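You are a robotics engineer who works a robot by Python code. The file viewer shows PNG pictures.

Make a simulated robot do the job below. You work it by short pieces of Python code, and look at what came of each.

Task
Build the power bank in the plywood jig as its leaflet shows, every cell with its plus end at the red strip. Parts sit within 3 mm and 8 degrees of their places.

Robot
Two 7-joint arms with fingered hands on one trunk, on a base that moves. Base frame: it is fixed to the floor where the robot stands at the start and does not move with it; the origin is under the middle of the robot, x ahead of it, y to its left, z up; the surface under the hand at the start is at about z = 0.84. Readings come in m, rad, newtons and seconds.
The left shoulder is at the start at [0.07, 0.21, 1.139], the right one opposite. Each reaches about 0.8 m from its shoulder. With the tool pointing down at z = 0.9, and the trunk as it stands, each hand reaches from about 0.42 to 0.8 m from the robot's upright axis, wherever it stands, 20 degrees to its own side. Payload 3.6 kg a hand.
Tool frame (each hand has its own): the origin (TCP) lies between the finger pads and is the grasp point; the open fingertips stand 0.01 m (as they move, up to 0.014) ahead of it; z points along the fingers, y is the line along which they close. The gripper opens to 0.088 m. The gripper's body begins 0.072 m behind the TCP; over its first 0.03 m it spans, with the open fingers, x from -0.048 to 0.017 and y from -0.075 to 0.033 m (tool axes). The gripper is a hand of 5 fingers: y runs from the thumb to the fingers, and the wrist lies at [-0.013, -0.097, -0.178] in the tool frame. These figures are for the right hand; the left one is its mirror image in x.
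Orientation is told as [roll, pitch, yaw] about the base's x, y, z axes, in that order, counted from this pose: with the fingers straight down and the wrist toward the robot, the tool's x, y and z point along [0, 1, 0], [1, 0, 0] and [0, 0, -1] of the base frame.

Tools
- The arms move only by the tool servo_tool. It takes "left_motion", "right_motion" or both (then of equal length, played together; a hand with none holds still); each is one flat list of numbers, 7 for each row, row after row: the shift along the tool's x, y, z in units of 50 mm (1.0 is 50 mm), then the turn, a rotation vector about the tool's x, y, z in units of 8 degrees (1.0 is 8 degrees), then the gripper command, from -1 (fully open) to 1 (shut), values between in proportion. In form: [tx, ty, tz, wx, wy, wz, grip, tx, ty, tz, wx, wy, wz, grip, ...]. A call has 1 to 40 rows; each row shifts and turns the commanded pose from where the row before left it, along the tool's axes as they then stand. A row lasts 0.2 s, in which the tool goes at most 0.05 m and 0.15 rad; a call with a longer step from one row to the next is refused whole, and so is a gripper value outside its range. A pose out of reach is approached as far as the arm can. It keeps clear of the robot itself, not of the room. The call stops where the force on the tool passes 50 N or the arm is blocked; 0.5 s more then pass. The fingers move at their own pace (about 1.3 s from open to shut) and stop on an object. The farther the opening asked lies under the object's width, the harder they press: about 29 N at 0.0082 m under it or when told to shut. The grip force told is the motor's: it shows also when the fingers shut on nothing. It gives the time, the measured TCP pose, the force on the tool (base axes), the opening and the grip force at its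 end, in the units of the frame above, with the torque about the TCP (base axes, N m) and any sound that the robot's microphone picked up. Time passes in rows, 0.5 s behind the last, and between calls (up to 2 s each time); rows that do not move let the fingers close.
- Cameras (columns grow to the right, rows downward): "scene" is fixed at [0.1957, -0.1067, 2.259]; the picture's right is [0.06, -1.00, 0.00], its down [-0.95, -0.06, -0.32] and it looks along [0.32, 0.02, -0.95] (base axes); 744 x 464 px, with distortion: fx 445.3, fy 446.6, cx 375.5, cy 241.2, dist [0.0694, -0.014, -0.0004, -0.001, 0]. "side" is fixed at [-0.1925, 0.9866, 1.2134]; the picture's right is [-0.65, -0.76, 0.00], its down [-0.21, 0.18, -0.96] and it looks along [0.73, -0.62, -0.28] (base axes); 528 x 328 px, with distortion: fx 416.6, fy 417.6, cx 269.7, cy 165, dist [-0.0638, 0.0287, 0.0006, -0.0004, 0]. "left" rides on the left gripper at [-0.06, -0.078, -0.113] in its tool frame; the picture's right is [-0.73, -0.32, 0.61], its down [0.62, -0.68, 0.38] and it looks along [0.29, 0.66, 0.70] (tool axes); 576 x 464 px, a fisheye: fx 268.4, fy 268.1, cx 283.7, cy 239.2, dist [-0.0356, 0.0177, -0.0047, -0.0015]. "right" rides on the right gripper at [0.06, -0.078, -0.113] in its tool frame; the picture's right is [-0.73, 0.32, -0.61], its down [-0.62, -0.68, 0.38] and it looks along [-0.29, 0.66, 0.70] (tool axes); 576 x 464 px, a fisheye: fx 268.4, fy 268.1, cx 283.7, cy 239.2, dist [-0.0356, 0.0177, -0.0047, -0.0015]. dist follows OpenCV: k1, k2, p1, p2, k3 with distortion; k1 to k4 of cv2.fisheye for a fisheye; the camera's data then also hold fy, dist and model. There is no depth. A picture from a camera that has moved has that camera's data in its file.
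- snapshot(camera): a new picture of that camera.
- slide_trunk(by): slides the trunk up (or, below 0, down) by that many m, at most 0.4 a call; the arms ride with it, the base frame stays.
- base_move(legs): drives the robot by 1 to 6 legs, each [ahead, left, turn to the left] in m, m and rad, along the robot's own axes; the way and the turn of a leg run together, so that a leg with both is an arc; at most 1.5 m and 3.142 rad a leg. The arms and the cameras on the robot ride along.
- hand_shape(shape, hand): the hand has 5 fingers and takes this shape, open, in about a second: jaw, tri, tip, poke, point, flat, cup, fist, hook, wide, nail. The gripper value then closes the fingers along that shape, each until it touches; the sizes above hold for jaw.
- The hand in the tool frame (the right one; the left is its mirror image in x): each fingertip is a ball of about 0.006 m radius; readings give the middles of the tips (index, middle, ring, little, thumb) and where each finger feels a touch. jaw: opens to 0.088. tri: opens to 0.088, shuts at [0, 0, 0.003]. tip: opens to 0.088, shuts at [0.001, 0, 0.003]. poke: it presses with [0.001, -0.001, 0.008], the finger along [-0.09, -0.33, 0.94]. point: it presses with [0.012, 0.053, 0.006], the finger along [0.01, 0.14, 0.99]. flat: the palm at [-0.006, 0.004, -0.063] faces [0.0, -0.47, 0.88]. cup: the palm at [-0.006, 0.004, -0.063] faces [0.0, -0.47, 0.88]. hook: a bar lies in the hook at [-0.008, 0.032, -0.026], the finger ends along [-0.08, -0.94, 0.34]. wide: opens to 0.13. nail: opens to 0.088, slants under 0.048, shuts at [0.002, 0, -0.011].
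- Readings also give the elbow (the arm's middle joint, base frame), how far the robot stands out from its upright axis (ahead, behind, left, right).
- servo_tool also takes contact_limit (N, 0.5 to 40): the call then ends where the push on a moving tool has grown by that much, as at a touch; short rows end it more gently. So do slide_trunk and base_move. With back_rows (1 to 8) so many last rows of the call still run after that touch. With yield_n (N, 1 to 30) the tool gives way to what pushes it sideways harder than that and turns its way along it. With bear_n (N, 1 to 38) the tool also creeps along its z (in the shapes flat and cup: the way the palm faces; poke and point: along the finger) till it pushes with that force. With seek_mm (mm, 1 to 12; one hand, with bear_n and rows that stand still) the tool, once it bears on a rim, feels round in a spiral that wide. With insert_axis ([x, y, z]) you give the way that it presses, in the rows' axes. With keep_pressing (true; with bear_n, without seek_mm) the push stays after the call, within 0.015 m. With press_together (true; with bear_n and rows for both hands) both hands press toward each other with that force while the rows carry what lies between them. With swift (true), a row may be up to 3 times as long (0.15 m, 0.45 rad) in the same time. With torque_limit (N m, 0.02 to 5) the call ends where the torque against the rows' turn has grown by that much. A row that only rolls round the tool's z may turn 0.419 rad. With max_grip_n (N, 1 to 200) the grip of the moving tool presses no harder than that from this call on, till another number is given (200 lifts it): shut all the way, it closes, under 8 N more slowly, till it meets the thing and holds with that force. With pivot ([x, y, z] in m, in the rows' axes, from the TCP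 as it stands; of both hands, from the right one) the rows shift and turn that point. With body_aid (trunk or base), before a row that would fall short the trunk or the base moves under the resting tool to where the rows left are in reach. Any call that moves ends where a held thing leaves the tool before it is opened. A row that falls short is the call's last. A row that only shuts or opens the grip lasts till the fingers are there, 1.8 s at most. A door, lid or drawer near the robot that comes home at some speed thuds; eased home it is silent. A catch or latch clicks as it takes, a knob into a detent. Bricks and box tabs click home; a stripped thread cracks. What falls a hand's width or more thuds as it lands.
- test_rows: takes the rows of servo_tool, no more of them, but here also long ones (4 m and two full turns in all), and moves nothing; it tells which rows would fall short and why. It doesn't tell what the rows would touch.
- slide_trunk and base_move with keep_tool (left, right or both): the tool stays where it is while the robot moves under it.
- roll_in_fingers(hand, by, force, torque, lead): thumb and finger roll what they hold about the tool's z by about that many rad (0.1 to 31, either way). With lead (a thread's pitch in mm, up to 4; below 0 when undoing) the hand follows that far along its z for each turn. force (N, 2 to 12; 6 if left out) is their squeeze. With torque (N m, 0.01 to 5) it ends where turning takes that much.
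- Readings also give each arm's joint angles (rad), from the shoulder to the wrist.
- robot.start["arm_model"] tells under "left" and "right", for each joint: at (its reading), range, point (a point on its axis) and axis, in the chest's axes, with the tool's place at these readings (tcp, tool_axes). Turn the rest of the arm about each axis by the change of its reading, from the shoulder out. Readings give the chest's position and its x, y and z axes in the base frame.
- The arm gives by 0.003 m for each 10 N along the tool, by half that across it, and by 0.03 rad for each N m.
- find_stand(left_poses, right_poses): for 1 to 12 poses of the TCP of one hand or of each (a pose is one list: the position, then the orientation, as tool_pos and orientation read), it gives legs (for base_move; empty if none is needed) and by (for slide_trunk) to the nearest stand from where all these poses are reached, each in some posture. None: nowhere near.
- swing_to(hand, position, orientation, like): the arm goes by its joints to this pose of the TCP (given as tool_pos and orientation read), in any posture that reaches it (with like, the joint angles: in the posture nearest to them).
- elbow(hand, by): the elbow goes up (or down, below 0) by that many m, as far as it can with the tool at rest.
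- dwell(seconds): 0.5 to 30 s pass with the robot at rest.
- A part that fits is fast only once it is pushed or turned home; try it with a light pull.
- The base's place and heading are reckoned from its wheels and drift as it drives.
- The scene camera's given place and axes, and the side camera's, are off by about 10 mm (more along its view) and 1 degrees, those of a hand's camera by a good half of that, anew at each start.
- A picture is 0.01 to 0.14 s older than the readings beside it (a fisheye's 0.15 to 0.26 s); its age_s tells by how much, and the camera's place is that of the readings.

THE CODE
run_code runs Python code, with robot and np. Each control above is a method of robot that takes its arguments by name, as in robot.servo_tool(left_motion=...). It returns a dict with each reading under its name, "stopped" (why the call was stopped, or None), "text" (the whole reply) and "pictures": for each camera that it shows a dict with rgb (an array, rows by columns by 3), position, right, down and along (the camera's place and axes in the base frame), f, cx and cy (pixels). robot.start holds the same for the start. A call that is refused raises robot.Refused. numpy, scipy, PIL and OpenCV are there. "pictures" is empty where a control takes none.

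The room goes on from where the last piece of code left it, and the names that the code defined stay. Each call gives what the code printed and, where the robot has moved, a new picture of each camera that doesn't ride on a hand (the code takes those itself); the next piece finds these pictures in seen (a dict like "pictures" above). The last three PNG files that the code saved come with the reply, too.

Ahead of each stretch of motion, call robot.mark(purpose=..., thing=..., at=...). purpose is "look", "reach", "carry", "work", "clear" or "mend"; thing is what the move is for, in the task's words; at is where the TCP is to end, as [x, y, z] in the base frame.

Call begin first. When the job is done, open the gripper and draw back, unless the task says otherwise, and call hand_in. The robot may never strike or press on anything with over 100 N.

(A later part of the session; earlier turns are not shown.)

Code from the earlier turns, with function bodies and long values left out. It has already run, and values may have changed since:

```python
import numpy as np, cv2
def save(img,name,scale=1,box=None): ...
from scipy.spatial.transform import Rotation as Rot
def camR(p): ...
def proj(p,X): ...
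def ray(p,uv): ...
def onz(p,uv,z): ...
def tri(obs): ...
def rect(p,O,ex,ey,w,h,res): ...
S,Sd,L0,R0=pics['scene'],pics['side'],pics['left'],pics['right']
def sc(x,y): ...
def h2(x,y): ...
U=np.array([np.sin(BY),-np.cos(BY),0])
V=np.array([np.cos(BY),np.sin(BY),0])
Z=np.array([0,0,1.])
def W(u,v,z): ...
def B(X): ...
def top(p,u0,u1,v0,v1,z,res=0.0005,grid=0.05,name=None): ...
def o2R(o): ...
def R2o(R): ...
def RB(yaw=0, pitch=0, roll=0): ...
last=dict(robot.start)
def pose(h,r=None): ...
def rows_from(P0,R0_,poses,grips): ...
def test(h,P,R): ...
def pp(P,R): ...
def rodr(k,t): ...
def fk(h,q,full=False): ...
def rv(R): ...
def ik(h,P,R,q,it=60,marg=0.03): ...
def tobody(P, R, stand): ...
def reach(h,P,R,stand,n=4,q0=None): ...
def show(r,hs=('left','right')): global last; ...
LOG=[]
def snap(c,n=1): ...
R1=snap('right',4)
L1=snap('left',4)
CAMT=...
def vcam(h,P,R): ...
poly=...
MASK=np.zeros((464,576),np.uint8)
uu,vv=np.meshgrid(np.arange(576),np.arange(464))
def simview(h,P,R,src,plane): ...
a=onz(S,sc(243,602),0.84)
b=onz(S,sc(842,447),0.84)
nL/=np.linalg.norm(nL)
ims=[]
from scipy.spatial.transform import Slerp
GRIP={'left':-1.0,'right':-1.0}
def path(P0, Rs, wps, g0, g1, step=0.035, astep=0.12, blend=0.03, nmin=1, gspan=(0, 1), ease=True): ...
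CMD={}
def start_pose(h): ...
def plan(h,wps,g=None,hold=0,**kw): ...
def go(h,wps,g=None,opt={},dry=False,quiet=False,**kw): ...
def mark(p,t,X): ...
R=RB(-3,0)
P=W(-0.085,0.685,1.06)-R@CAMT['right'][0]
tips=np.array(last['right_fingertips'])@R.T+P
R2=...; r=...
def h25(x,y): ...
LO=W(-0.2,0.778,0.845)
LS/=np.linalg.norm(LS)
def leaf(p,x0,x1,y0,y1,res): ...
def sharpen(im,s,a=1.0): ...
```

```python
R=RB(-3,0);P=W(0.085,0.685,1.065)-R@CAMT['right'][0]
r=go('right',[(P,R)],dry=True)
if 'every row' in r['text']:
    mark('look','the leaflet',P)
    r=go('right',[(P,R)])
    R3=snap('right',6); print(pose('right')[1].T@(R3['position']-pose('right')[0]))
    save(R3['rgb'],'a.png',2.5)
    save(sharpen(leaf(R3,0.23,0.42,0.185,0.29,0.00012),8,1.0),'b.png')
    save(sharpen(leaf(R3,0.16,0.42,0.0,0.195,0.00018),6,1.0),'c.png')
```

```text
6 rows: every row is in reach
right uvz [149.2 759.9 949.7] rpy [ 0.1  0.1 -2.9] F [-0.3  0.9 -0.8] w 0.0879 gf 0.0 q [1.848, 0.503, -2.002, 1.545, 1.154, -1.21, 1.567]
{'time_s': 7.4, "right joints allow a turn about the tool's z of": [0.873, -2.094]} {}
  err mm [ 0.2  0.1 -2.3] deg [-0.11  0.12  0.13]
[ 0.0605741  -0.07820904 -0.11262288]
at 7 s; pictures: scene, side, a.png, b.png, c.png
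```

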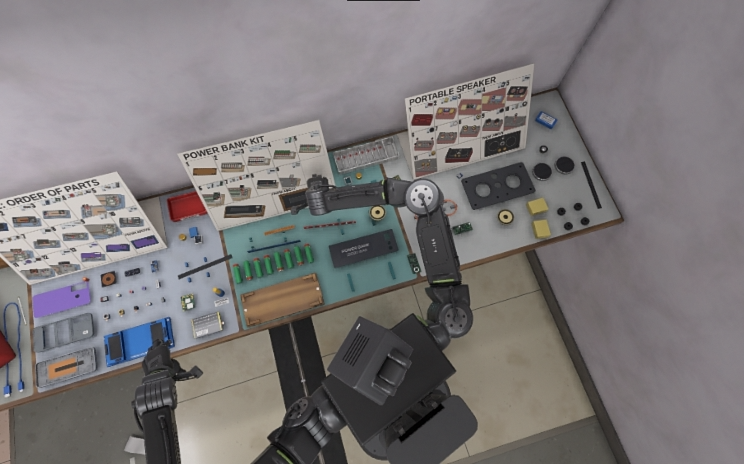

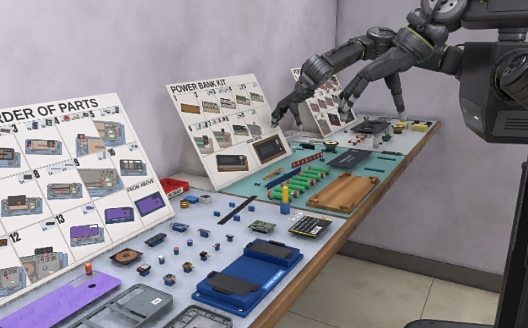

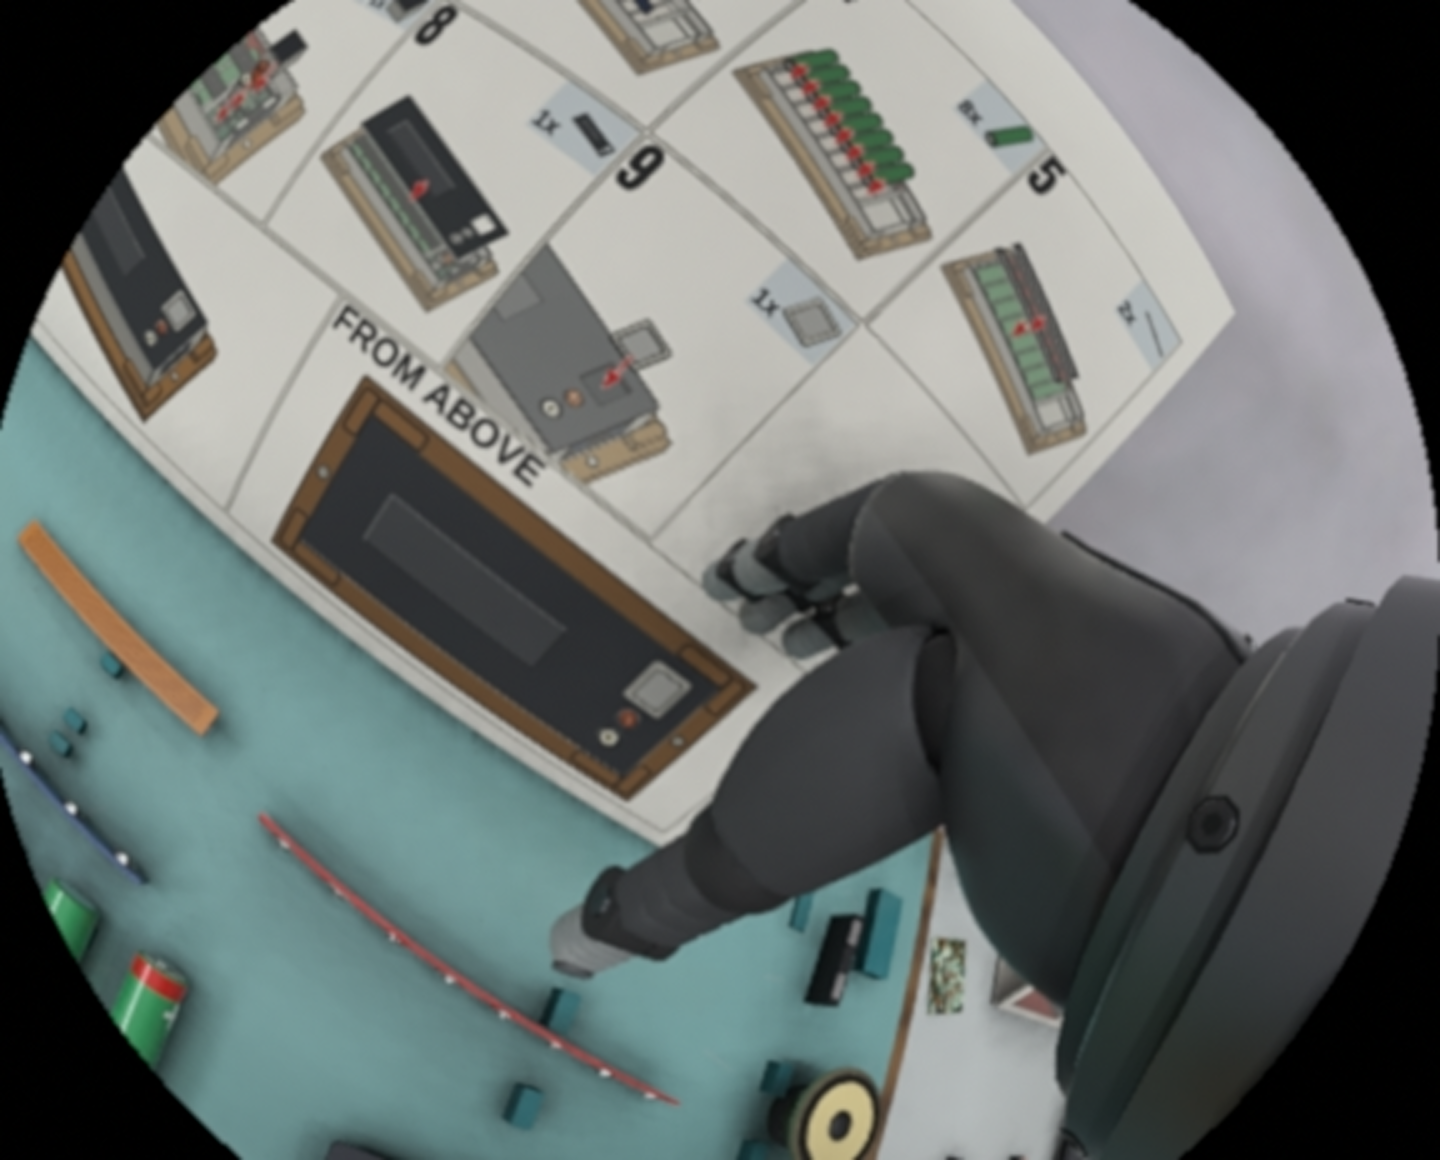

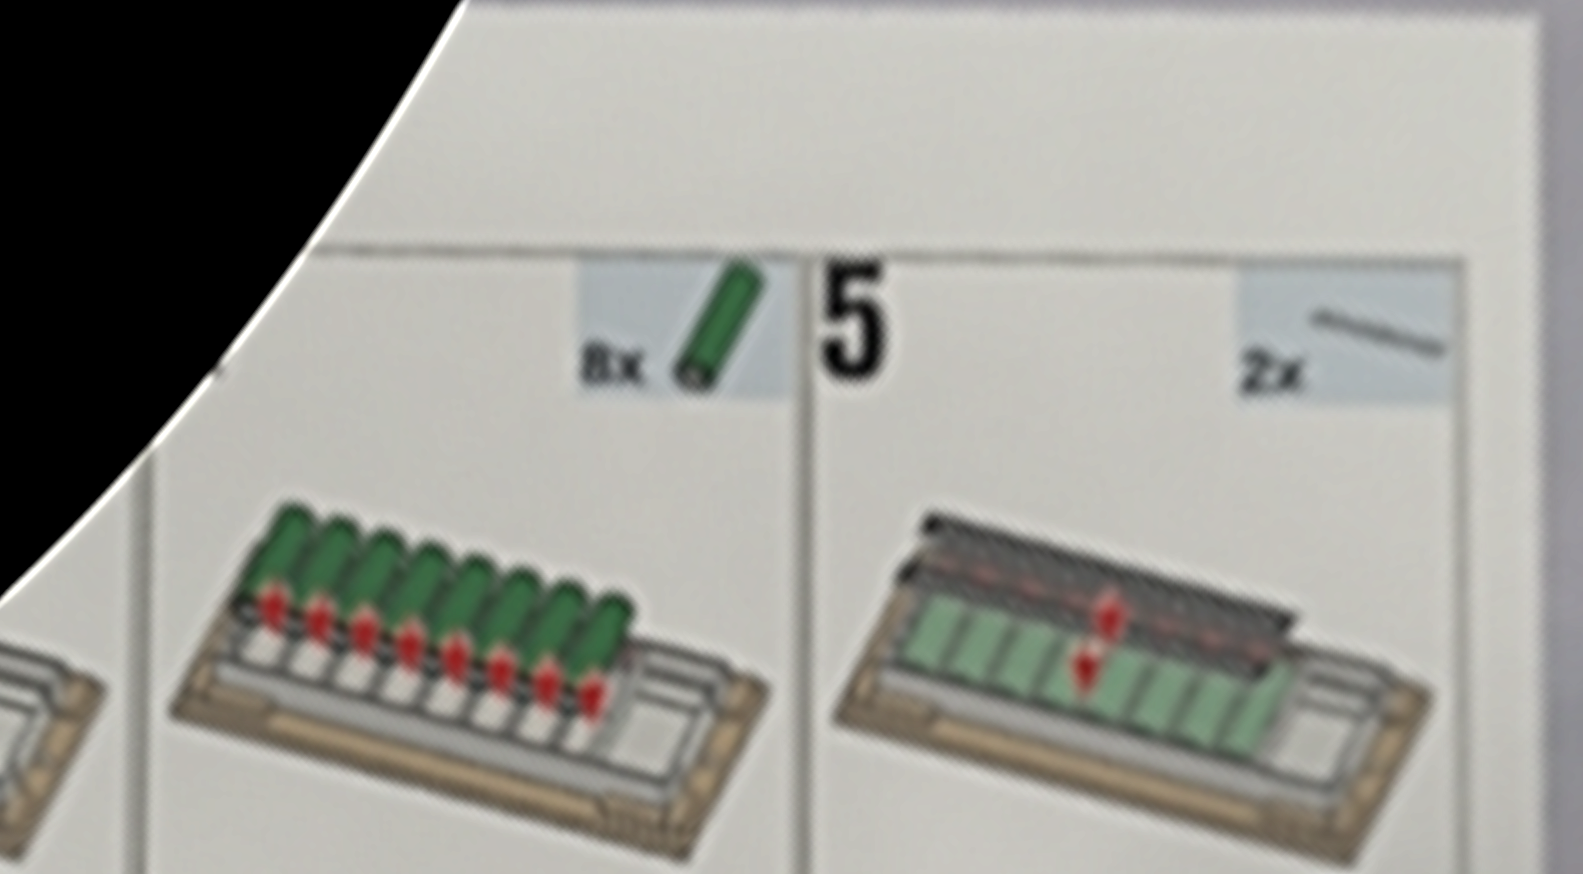

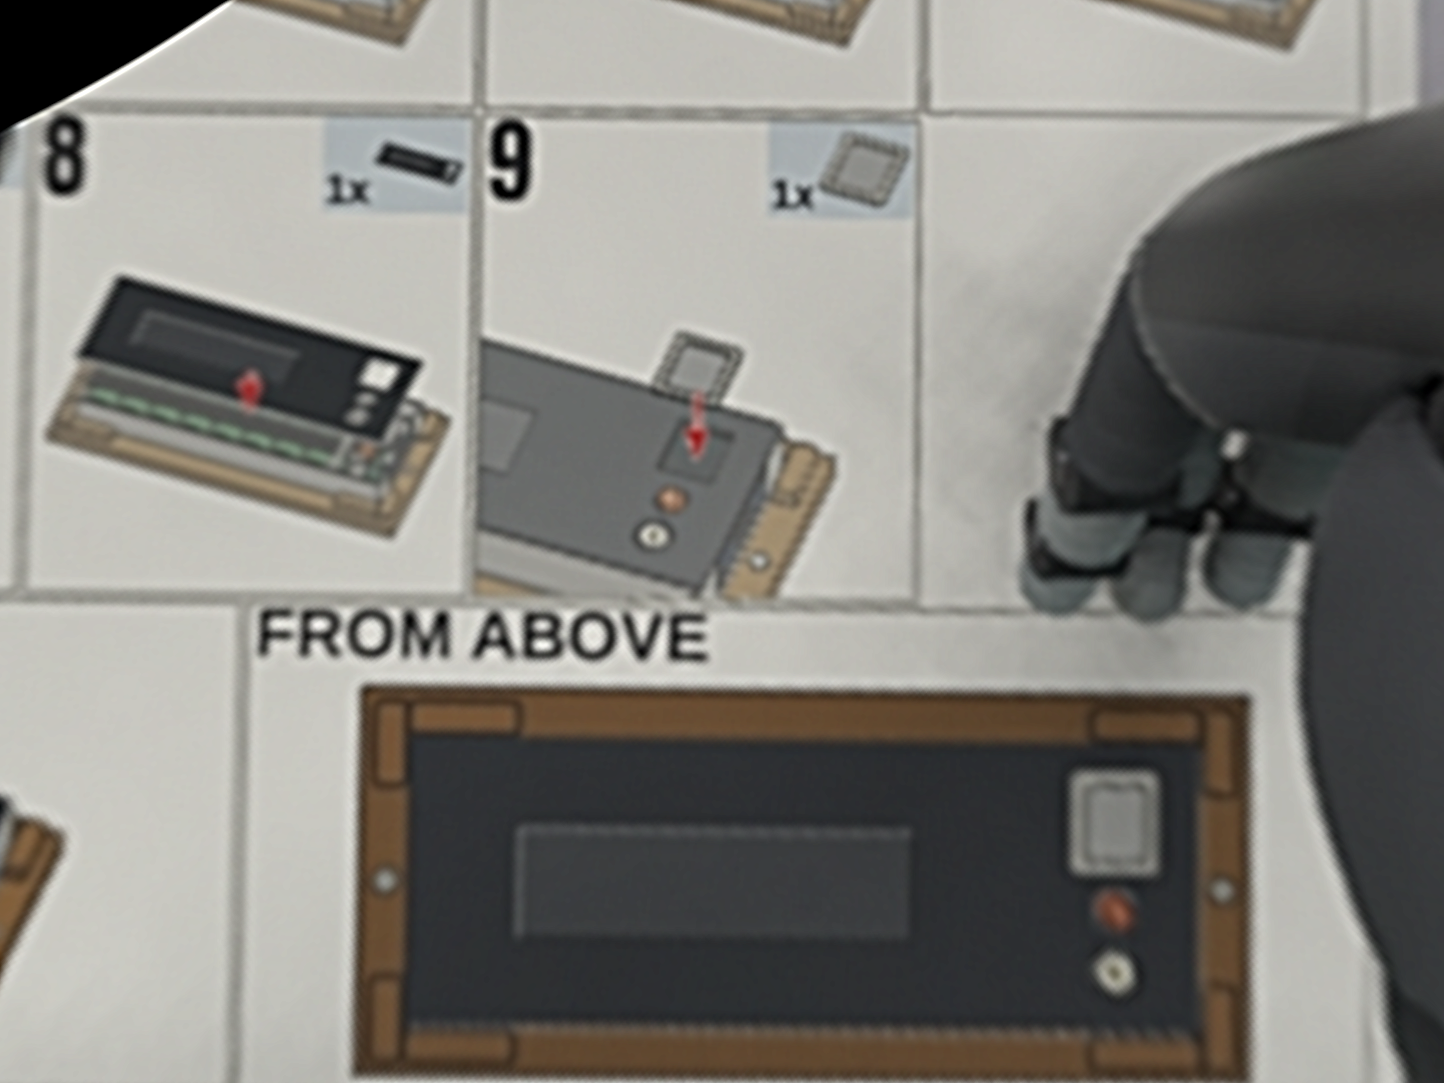

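```python
S2=snap('scene',8);Sd2=snap('side',8);L2=snap('left',6)
top(S2,-0.95,-0.15,0.40,1.0,0.845,0.0006,name='a.png')
top(S2,0.38,1.18,0.40,1.0,0.845,0.0006,name='b.png')
save(Sd2['rgb'],'c.png',5,(20,170,340,328))
```

```text
at 7 s; pictures: a.png, b.png, c.png
```

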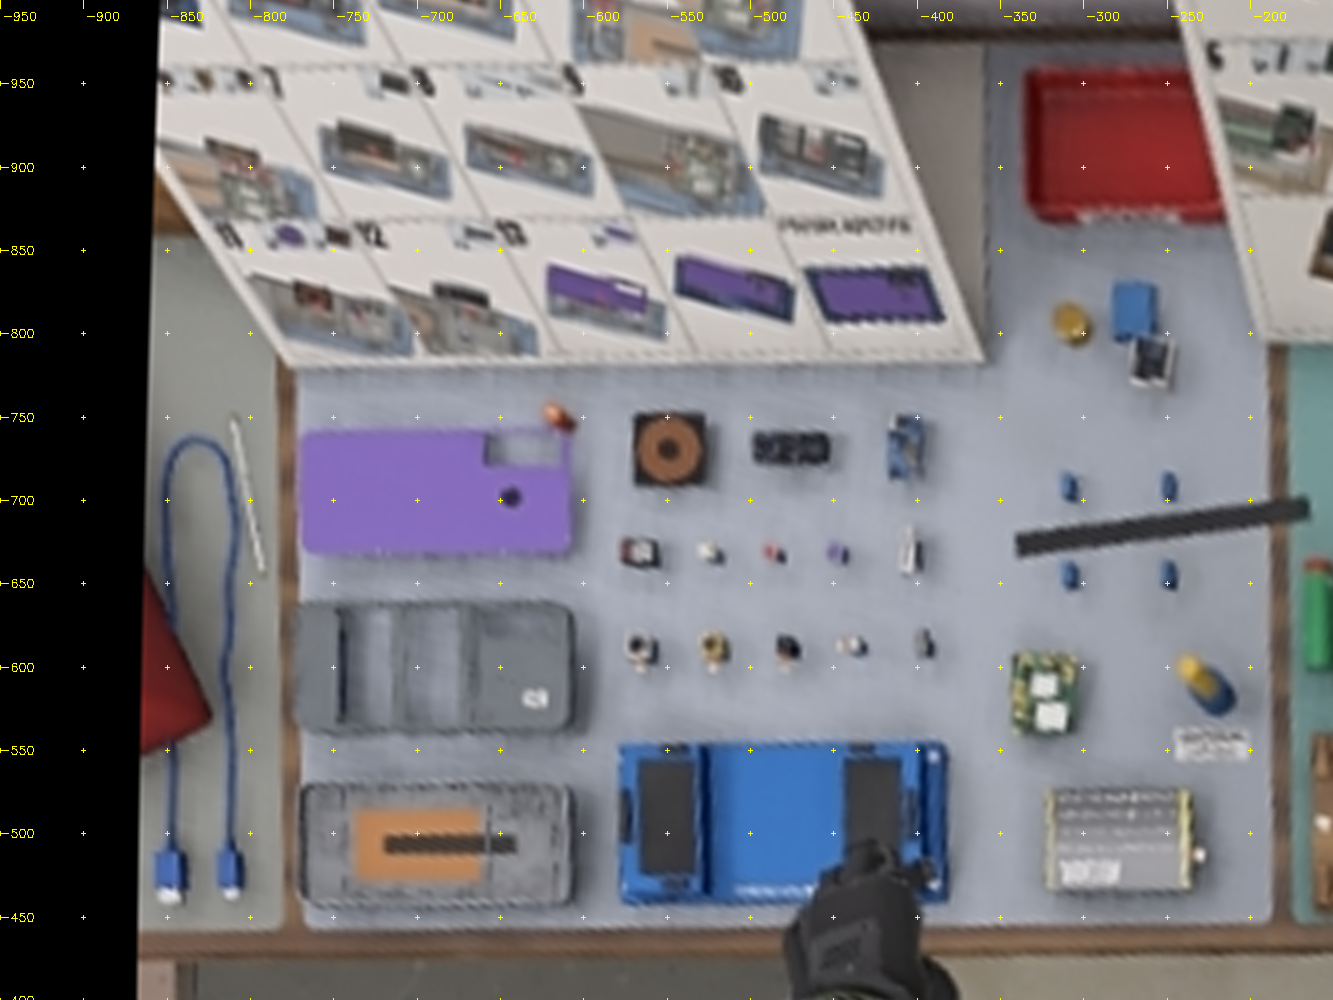

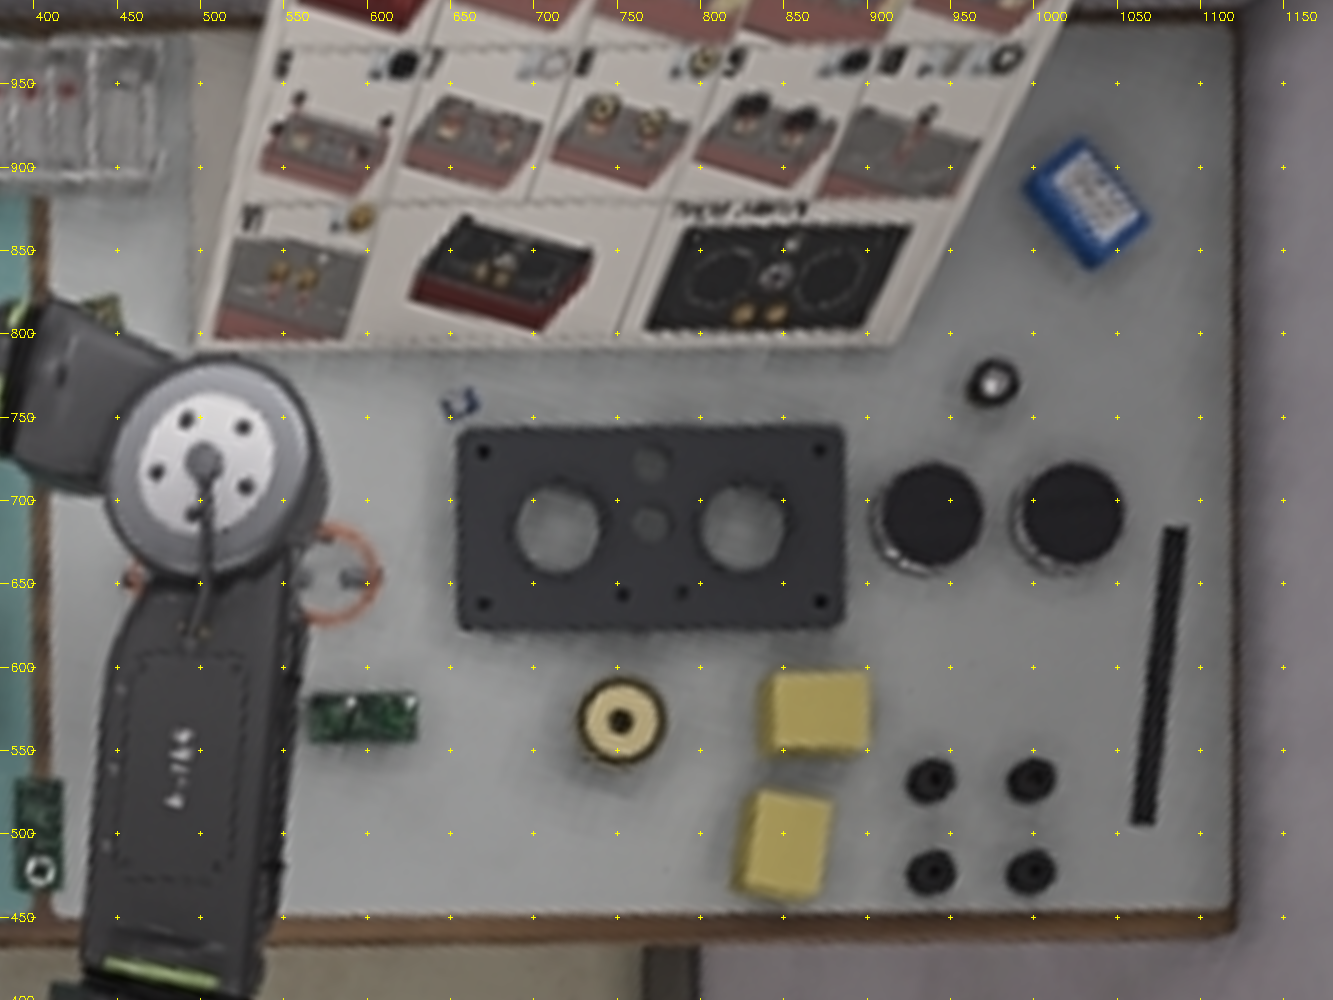

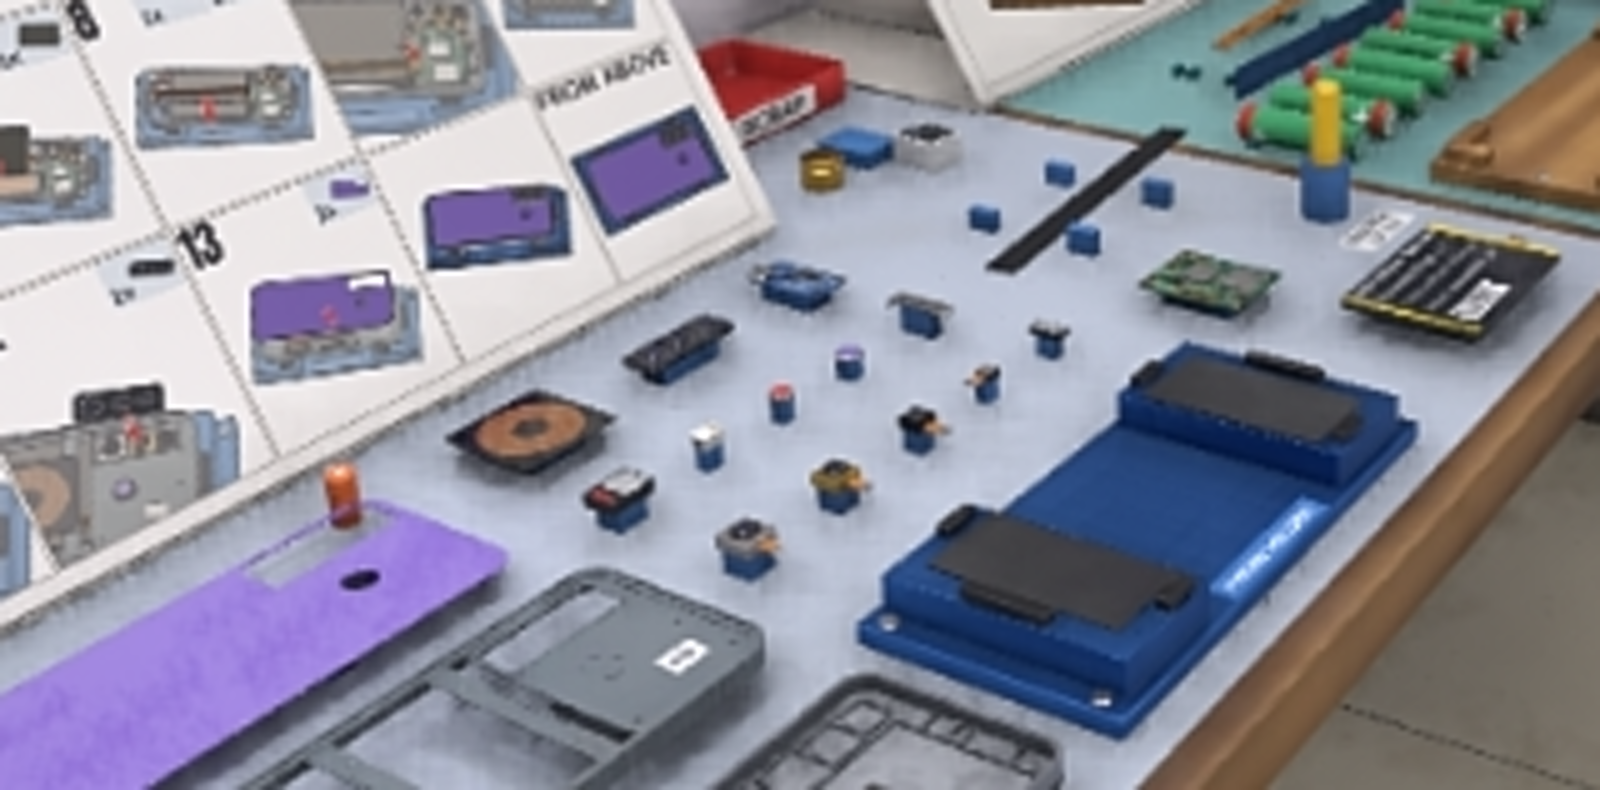

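```python
def tipsview(p,h,tips,name,scale=6,box=None,c=None):
    c=c or vcam(h,np.zeros(3),np.eye(3))
    q=proj(c,np.array(tips))
    if box is None: box=(int(q[:,0].min())-40,int(q[:,1].min())-40,int(q[:,0].max())+40,int(q[:,1].max())+40)
    x0,y0,x1,y1=box
    im=cv2.resize(p['rgb'][y0:y1,x0:x1],None,fx=scale,fy=scale,interpolation=cv2.INTER_CUBIC)
    im=np.clip(im.astype(float)*1.4,0,255).astype(np.uint8)
    for t in np.array(tips):
        d=t-c['position'];d/=np.linalg.norm(d);a=np.cross(d,[1,0,0]);a/=np.linalg.norm(a);b=np.cross(d,a)
        an=np.linspace(0,2*np.pi,40);Q=proj(c,t+0.006*(np.cos(an)[:,None]*a+np.sin(an)[:,None]*b))
        Q=((Q-[x0,y0]+.5)*scale-.5).astype(np.int32);cv2.polylines(im,[Q],True,(255,255,0),1)
    save(im,name)
tipsview(R3,'right',last['right_fingertips'],'a.png',5)
tipsview(L2,'left',last['left_fingertips'],'b.png',5)
```

```text
at 7 s; pictures: a.png, b.png
```

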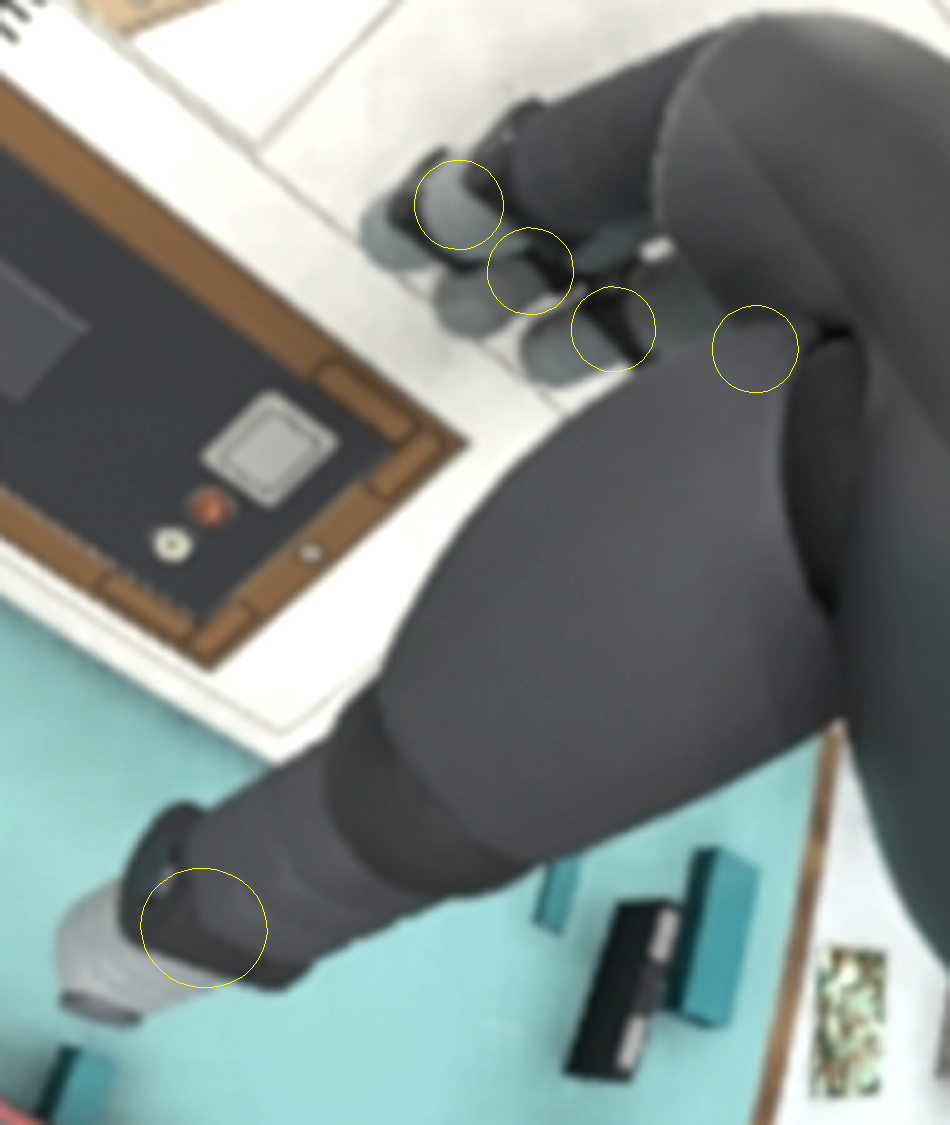

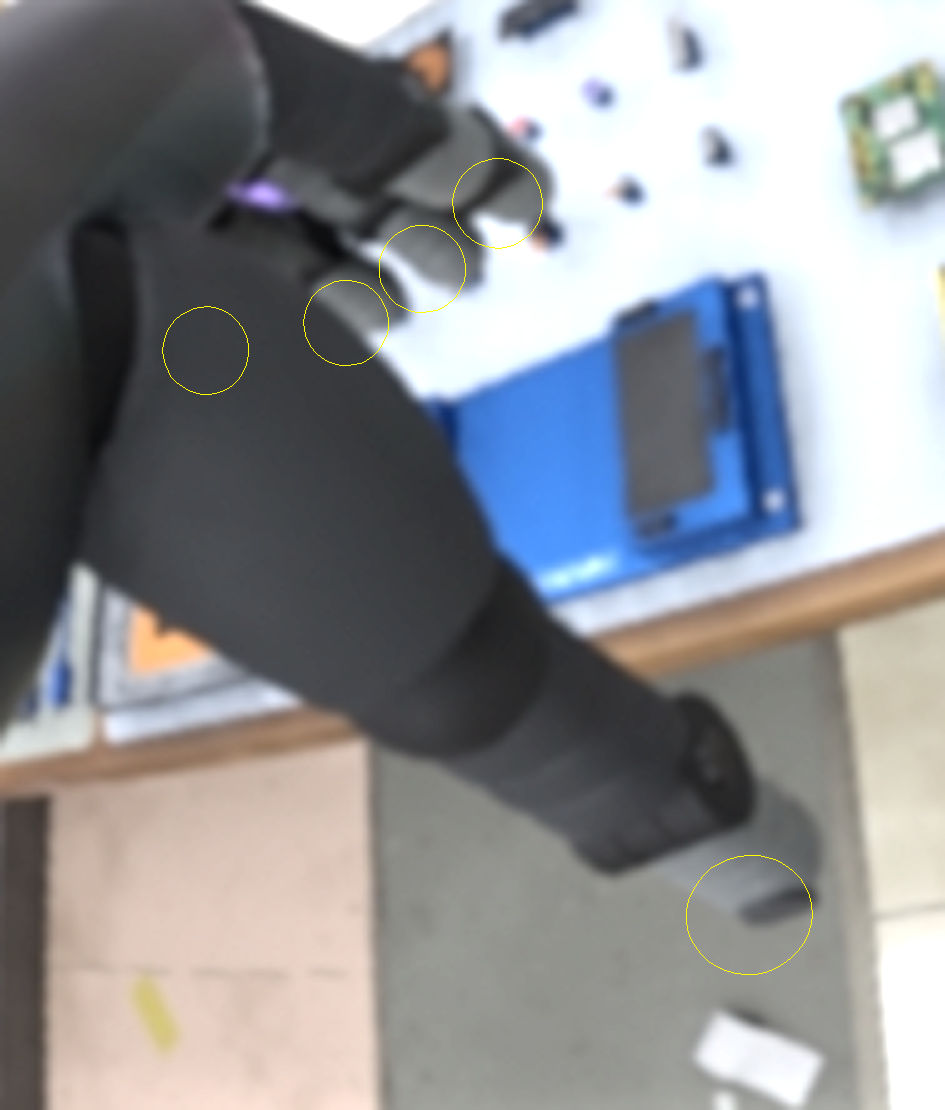

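```python
for p,c in ((R0,'right'),(L0,'left'),(S,'scene'),(Sd,'side')):
    p['cam']=c;p['id']=len(LOG);LOG.append(p);p['stand']=0
STAND=1
for p in LOG: p.setdefault('stand',1)
NOM={h:(CAMT[h][0].copy(),None) for h in CAMT}
for h,p in (('right',R3),('left',L2)):
    M=np.array({'right':[[-0.73,0.32,-0.61],[-0.62,-0.68,0.38],[-0.29,0.66,0.70]],'left':[[-0.73,-0.32,0.61],[0.62,-0.68,0.38],[0.29,0.66,0.70]]}[h])
    u_,s_,vt=np.linalg.svd(M);M1=u_@vt
    Ms=[camR(q)@q['tool'][1] for q in LOG if q['cam']==h and q.get('tool') is not None]+[CAMT[h][1]]
    print(h,[np.round(np.degrees(rv(M1.T@m)),2) for m in Ms])
print([np.round(camR(q)@q['tool'][1],3) for q in (R1,R2,R3,L1,L2)])
```

```text
right [array([-0.17,  0.12, -0.01]), array([0.07, 0.03, 0.12]), array([0.07, 0.05, 0.17]), array([-0.07, -0.05,  0.21])]
left [array([ 0.05, -0.11, -0.12]), array([ 0.05, -0.11, -0.16]), array([-0.15, -0.07, -0.12])]
[array([[-0.726,  0.323, -0.608],
       [-0.623, -0.684,  0.38 ],
       [-0.293,  0.654,  0.697]]), array([[-0.726,  0.322, -0.608],
       [-0.624, -0.681,  0.384],
       [-0.29 ,  0.658,  0.695]]), array([[-0.725,  0.323, -0.608],
       [-0.624, -0.68 ,  0.384],
       [-0.29 ,  0.658,  0.695]]), array([[-0.725, -0.322,  0.609],
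       [ 0.624, -0.681,  0.383],
       [ 0.291,  0.658,  0.695]]), array([[-0.725, -0.323,  0.609],
       [ 0.625, -0.68 ,  0.383],
       [ 0.29 ,  0.658,  0.695]])]
at 7 s; pictures: none, as the robot has not moved
```

```python
def orth(M):
    u_,s_,vt=np.linalg.svd(M);return u_@vt
Mr=orth(np.array([[-0.7256,0.3225,-0.608],[-0.624,-0.681,0.383],[-0.290,0.6572,0.6957]]))
Ml=np.diag([-1,1,1])@Mr@np.diag([-1,1,1])
CAMT={'right':(np.array([0.06,-0.078,-0.113]),Mr),'left':(np.array([-0.06,-0.078,-0.113]),Ml)}
def ptool(p):
    c,M=CAMT[p['cam']];R=orth(camR(p)).T@M
    return p['position']-R@c,R
CAL={k:np.zeros(6) for k in('left','right','scene','side')}
STOFF={0:np.zeros(3),1:np.zeros(3)}; STC={0:np.zeros(3),1:np.array([0.188,-0.168,0])}
PN={}
def rm(w): return cv2.Rodrigues(np.asarray(w,float))[0]
def toolc(p,stoff=None,pn=None):
    P,R=ptool(p)
    n=(PN.get(p['id']) if pn is None else pn)
    if n is not None: P=P+n[:3];R=rm(n[3:])@R
    s=(STOFF[p['stand']] if stoff is None else stoff);Rs=rm([0,0,s[2]]);c=STC[p['stand']]
    return Rs@(P-c)+c+np.array([s[0],s[1],0]),Rs@R
def handcam(h,P,R,cal=None):
    k=CAL[h] if cal is None else cal;c,M=CAMT[h]
    A=M@rm(k[3:]).T@R.T
    return dict(position=P+R@(c+k[:3]),right=A[0],down=A[1],along=A[2],f=268.4,fy=268.1,cx=283.7,cy=239.2,dist=R0['dist'],model='fisheye')
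def cc(p,cal=None,stoff=None,pn=None):
    q=dict(p);k=CAL[p['cam']] if cal is None else cal
    if p['cam'] in CAMT:
        P,R=toolc(p,stoff,pn);q.update(handcam(p['cam'],P,R,k))
    else:
        A=orth(camR(p))@rm(k[3:]).T
        q.update(position=p['position']+k[:3],right=A[0],down=A[1],along=A[2])
    return q
def gray(p):
    f=p['f32'] if 'f32' in p else p['rgb'].astype(np.float32)
    return f.mean(2).astype(np.float32)
MASKD=cv2.dilate(MASK,np.ones((15,15),np.uint8))
def validmask(p):
    if 'mask' in p: return p['mask']
    if p['cam']=='right': return 1-MASKD
    if p['cam']=='left': return 1-cv2.dilate(MASK[:,::-1].copy(),np.ones((31,31),np.uint8))
    return np.ones(p['rgb'].shape[:2],np.uint8)
def patch(c,X,ex,ey,n,res):
    g=(np.arange(2*n+1)-n)*res
    uv=proj(c,X+g[None,:,None]*ex+g[:,None,None]*ey).astype(np.float32)
    return cv2.remap(gray(c),uv[...,0],uv[...,1],cv2.INTER_CUBIC),cv2.remap(validmask(c),uv[...,0],uv[...,1],cv2.INTER_NEAREST)
def gsd(c,X,ex,ey):
    q=proj(c,np.array([X,X+1e-3*ex,X+1e-3*ey]));J=np.array([q[1]-q[0],q[2]-q[0]])*1e3
    return 1/np.linalg.svd(J)[1][-1]
def match_pt(cams,X,ex,ey,half=0.014,search=0.016,res=0.0005,thr=0.85):
    n=int(half/res);m=int(search/res);ok=[]
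    for c in cams:
        if (X-c['position'])@c['along']<0.02: continue
        a,v=patch(c,X,ex,ey,n,res)
        if v.min()>0: ok.append((gsd(c,X,ex,ey)*(1 if c['model']=='fisheye' else 0.6),c))
    if len(ok)<2:return []
    ok.sort(key=lambda t:t[0]);g0,c0=ok[0];T,_=patch(c0,X,ex,ey,n,res);out=[(c0['id'],proj(c0,X))]
    for g,c in ok[1:]:
        s=np.sqrt(max(g*g-g0*g0,1e-12))*1.0/res
        if g>half/3: continue
        Tb=patch(c0,X,ex,ey,n+12,res)[0]
        Tb=(cv2.GaussianBlur(Tb,(0,0),s) if s>0.3 else Tb)[12:-12,12:-12]
        I,_=patch(c,X,ex,ey,n+m,res);r=cv2.matchTemplate(I,np.ascontiguousarray(Tb),cv2.TM_CCOEFF_NORMED)
        j,i=np.unravel_index(r.argmax(),r.shape)
        if r[j,i]<thr or min(i,j)==0 or max(i,j)==2*m:continue
        dx=0.5*(r[j,i-1]-r[j,i+1])/(r[j,i-1]-2*r[j,i]+r[j,i+1]);dy=0.5*(r[j-1,i]-r[j+1,i])/(r[j-1,i]-2*r[j,i]+r[j+1,i])
        out.append((c['id'],proj(c,X+(i+dx-m)*res*ex+(j+dy-m)*res*ey)))
    return out if len(out)>1 else []
# leaflet feature points (leaflet coords)
def leafpts(p,O,ex,ey,w,h,res=0.0007,md=22,n=90):
    im=rect(p,O+ey*h,ex,-ey,w,h,res).mean(2).astype(np.float32)
    pts=cv2.goodFeaturesToTrack(cv2.GaussianBlur(im,(0,0),2),n,0.03,md,blockSize=15)[:,0]
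    return [O+ex*x*res+ey*(h-y*res) for x,y in pts]
LP=leafpts(S,W(-0.175,0.80,0.85),U,LS,0.385,0.285)
cams=[cc(p) for p in (R0,R1,R2,R3,L0,L1,S,Sd)]
TR=[]
for X in LP:
    X=X-((X-LO)@nL)*nL
    o=match_pt(cams,X,U,LS,half=0.018,search=0.024)
    if o:TR.append(dict(X=X,obs=o,plane='pb'))
print(len(LP),len(TR),np.bincount([i for t in TR for i,_ in t['obs']]),[p['cam'] for p in LOG])
from scipy.sparse import lil_matrix
def BA(TR,fixstand=1,verbose=True,sp=0.0004,sr=0.002,nfev=40):
    ids=sorted({i for t in TR for i,_ in t['obs']});hid=[i for i in ids if LOG[i]['cam'] in CAMT]
    names=list(CAL);sts=[s for s in STOFF if s!=fixstand]
    x0=np.concatenate([CAL[k] for k in names]+[STOFF[s] for s in sts]+[PN.get(i,np.zeros(6)) for i in hid]+[t['X'] for t in TR])
    oS=24;oP=oS+3*len(sts);oX=oP+6*len(hid)
    ob={i:([],[],[]) for i in ids}
    for k,t in enumerate(TR):
        for o in t['obs']:
            ob[o[0]][0].append(k);ob[o[0]][1].append(o[1]);ob[o[0]][2].append(t.get('sig',0.35))
    ob={i:(np.array(a),np.array(b),np.array(c)) for i,(a,b,c) in ob.items()}
    sig=np.concatenate([[0.006]*3+[0.011]*3]*2+[[0.012]*3+[0.018]*3]*2+[[0.01,0.01,0.015]]*len(sts)+[[sp]*3+[sr]*3]*len(hid))
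    def cam(x,i,):
        p=LOG[i];k=names.index(p['cam'])
        if p['cam'] in CAMT:
            s=np.zeros(3) if p['stand']==fixstand else x[oS+3*sts.index(p['stand']):][:3]
            return cc(p,x[6*k:6*k+6],s,x[oP+6*hid.index(i):][:6])
        return cc(p,x[6*k:6*k+6])
    def cols(i):
        p=LOG[i];k=names.index(p['cam']);c=list(range(6*k,6*k+6))
        if p['cam'] in CAMT:
            c+=list(range(oP+6*hid.index(i),oP+6*hid.index(i)+6))
            if p['stand']!=fixstand:c+=list(range(oS+3*sts.index(p['stand']),oS+3*sts.index(p['stand'])+3))
        return c
    x=x0.copy();N=len(x)
    for it in range(nfev):
        H=np.zeros((N,N));g=np.zeros(N);H[np.arange(oX),np.arange(oX)]+=1/sig**2;g[:oX]+=x[:oX]/sig**2
        Xs=x[oX:].reshape(-1,3);rms={}
        for i in ids:
            k,uv,sg=ob[i];c=cam(x,i);r0=proj(c,Xs[k])-uv;rms[i]=np.linalg.norm(r0,axis=1)
            w=1/sg**2/(1+(rms[i]/(sg*max(2.0,20*0.6**it)))**2)
            cl=cols(i);Jc=np.zeros((len(k),2,len(cl)))
            for a,j in enumerate(cl):
                x[j]+=1e-6;Jc[:,:,a]=(proj(cam(x,i),Xs[k])-uv-r0)/1e-6;x[j]-=1e-6
            Jx=np.stack([(proj(c,Xs[k]+1e-6*e)-uv-r0)/1e-6 for e in np.eye(3)],-1)
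            for n_,kk in enumerate(k):
                J=np.c_[Jc[n_],Jx[n_]];ix=cl+[oX+3*kk,oX+3*kk+1,oX+3*kk+2]
                H[np.ix_(ix,ix)]+=w[n_]*J.T@J;g[ix]+=w[n_]*J.T@r0[n_]
        for kk,t in enumerate(TR):
            ix=slice(oX+3*kk,oX+3*kk+3);H[ix,ix]+=np.eye(3)/0.1**2;g[ix]+=(Xs[kk]-t['X'])/0.1**2
            if 'z' in t:
                j=oX+3*kk+2;H[j,j]+=1/t['z'][1]**2;g[j]+=(x[j]-t['z'][0])/t['z'][1]**2
        for e in EXTRA:
            e(x,H,g,names)
        dx=-np.linalg.solve(H,g);x+=dx
        if np.abs(dx[:oX]).max()<3e-6 and it>8:break
    sd=np.sqrt(np.diag(np.linalg.inv(H)))
    for k,n_ in enumerate(names):
        CAL[n_]=x[6*k:6*k+6].copy()
        if verbose:print(n_,np.round(CAL[n_][:3]*1000,1),'+-',np.round(sd[6*k:6*k+3]*1000,1),np.round(np.degrees(CAL[n_][3:]),2),'+-',np.round(np.degrees(sd[6*k+3:6*k+6]),2))
    for k,s in enumerate(sts):STOFF[s]=x[oS+3*k:oS+3*k+3].copy()
    for k,i in enumerate(hid):PN[i]=x[oP+6*k:oP+6*k+6].copy()
    for k,t in enumerate(TR):t['X']=x[oX+3*k:oX+3*k+3].copy();t['sd']=sd[oX+3*k:oX+3*k+3]
    if verbose:print('it',it,'stands',{s:np.round(STOFF[s]*1000,1).tolist() for s in sts},'med px',{i:round(float(np.median(rms[i])),2) for i in ids})
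EXTRA=[]
BA(TR)
```

```text
90 90 [52 30  0  0 45 32  0  0  0 77 89 38 22] ['right', 'left', 'scene', 'side', 'right', 'right', 'scene', 'side', 'left', 'right', 'left', 'scene', 'side']
left [ -3.4 -14.4   1.1] +- [2.8 2.7 3.8] [-0.17  0.64 -0.16] +- [0.21 0.15 0.25]
right [-6.  -1.1  1. ] +- [2.4 2.1 3.7] [ 0.14 -0.39  0.01] +- [0.17 0.13 0.18]
scene [-5.1 -7.9  5.3] +- [7.8 7.7 5.5] [0.04 0.76 0.16] +- [0.26 0.31 0.25]
side [-1.  20.3  6.2] +- [7.6 6.1 7.2] [-0.14  1.48 -0.51] +- [0.25 0.4  0.34]
it 19 stands {0: [-2.8, -3.1, 3.7]} med px {0: 0.07, 1: 0.11, 4: 0.05, 5: 0.05, 9: 0.07, 10: 0.09, 11: 0.06, 12: 0.22}
at 7 s; pictures: none, as the robot has not moved
```

```python
_snap=snap
def snap(c,n=4):
    p=_snap(c,n);p['stand']=STAND
    if c in CAMT:
        p['tips']=np.array(last[c+'_fingertips']);p['cmd']=CMD.get(c)
    return p
def setcmd(h,p): CMD[h]=ptool(p)
setcmd('right',R3);setcmd('left',L2)
def go(h,wps,g=None,opt={},dry=False,check=True,**kw):
    rows,poses,g1=plan(h,wps,g,**kw)
    if dry or check:
        r=robot.test_rows(**{h+'_motion':rows});t=r['text'].split('\n')[0]
        if dry or 'every row is in reach' not in t: print(len(poses),'rows:',t)
        if dry:return r
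        if 'every row is in reach' not in t: raise RuntimeError('out of reach')
    r=robot.servo_tool(**{h+'_motion':rows},**opt);GRIP[h]=g1
    show(r,(h,))
    P,R=pose(h);print('  err mm',np.round(B(P-poses[-1][0])*1000,1),'deg',np.round(np.degrees(B(rv(R@poses[-1][1].T))),2))
    CMD[h]=poses[-1] if not r['stopped'] and not any(k in opt for k in('bear_n','yield_n','seek_mm')) else pose(h)
    return r
mark('reach','the tray',W(0.355,0.905,0.86))
r=go('right',[(W(0.345,0.78,0.945),RB(-20))])
R4=snap('right',6);print(B(ptool(R4)[0]-CMD['right'][0]))
save(R4['rgb'],'a.png',2.5)
```

```text
right uvz [345.3 779.1 945.9] rpy [  0.2   0.1 -19.9] F [0.6 0.2 0. ] w 0.0879 gf 0.1 q [1.913, 0.956, -2.093, 1.73, 1.058, -1.251, 1.595]
{'time_s': 9.4, "right joints allow a turn about the tool's z of": [0.873, -2.269]} {}
  err mm [ 0.3 -0.9  0.9] deg [-0.05  0.2   0.06]
[0.00021365 0.00036087 0.00142892]
at 9 s; pictures: scene, side, a.png
```

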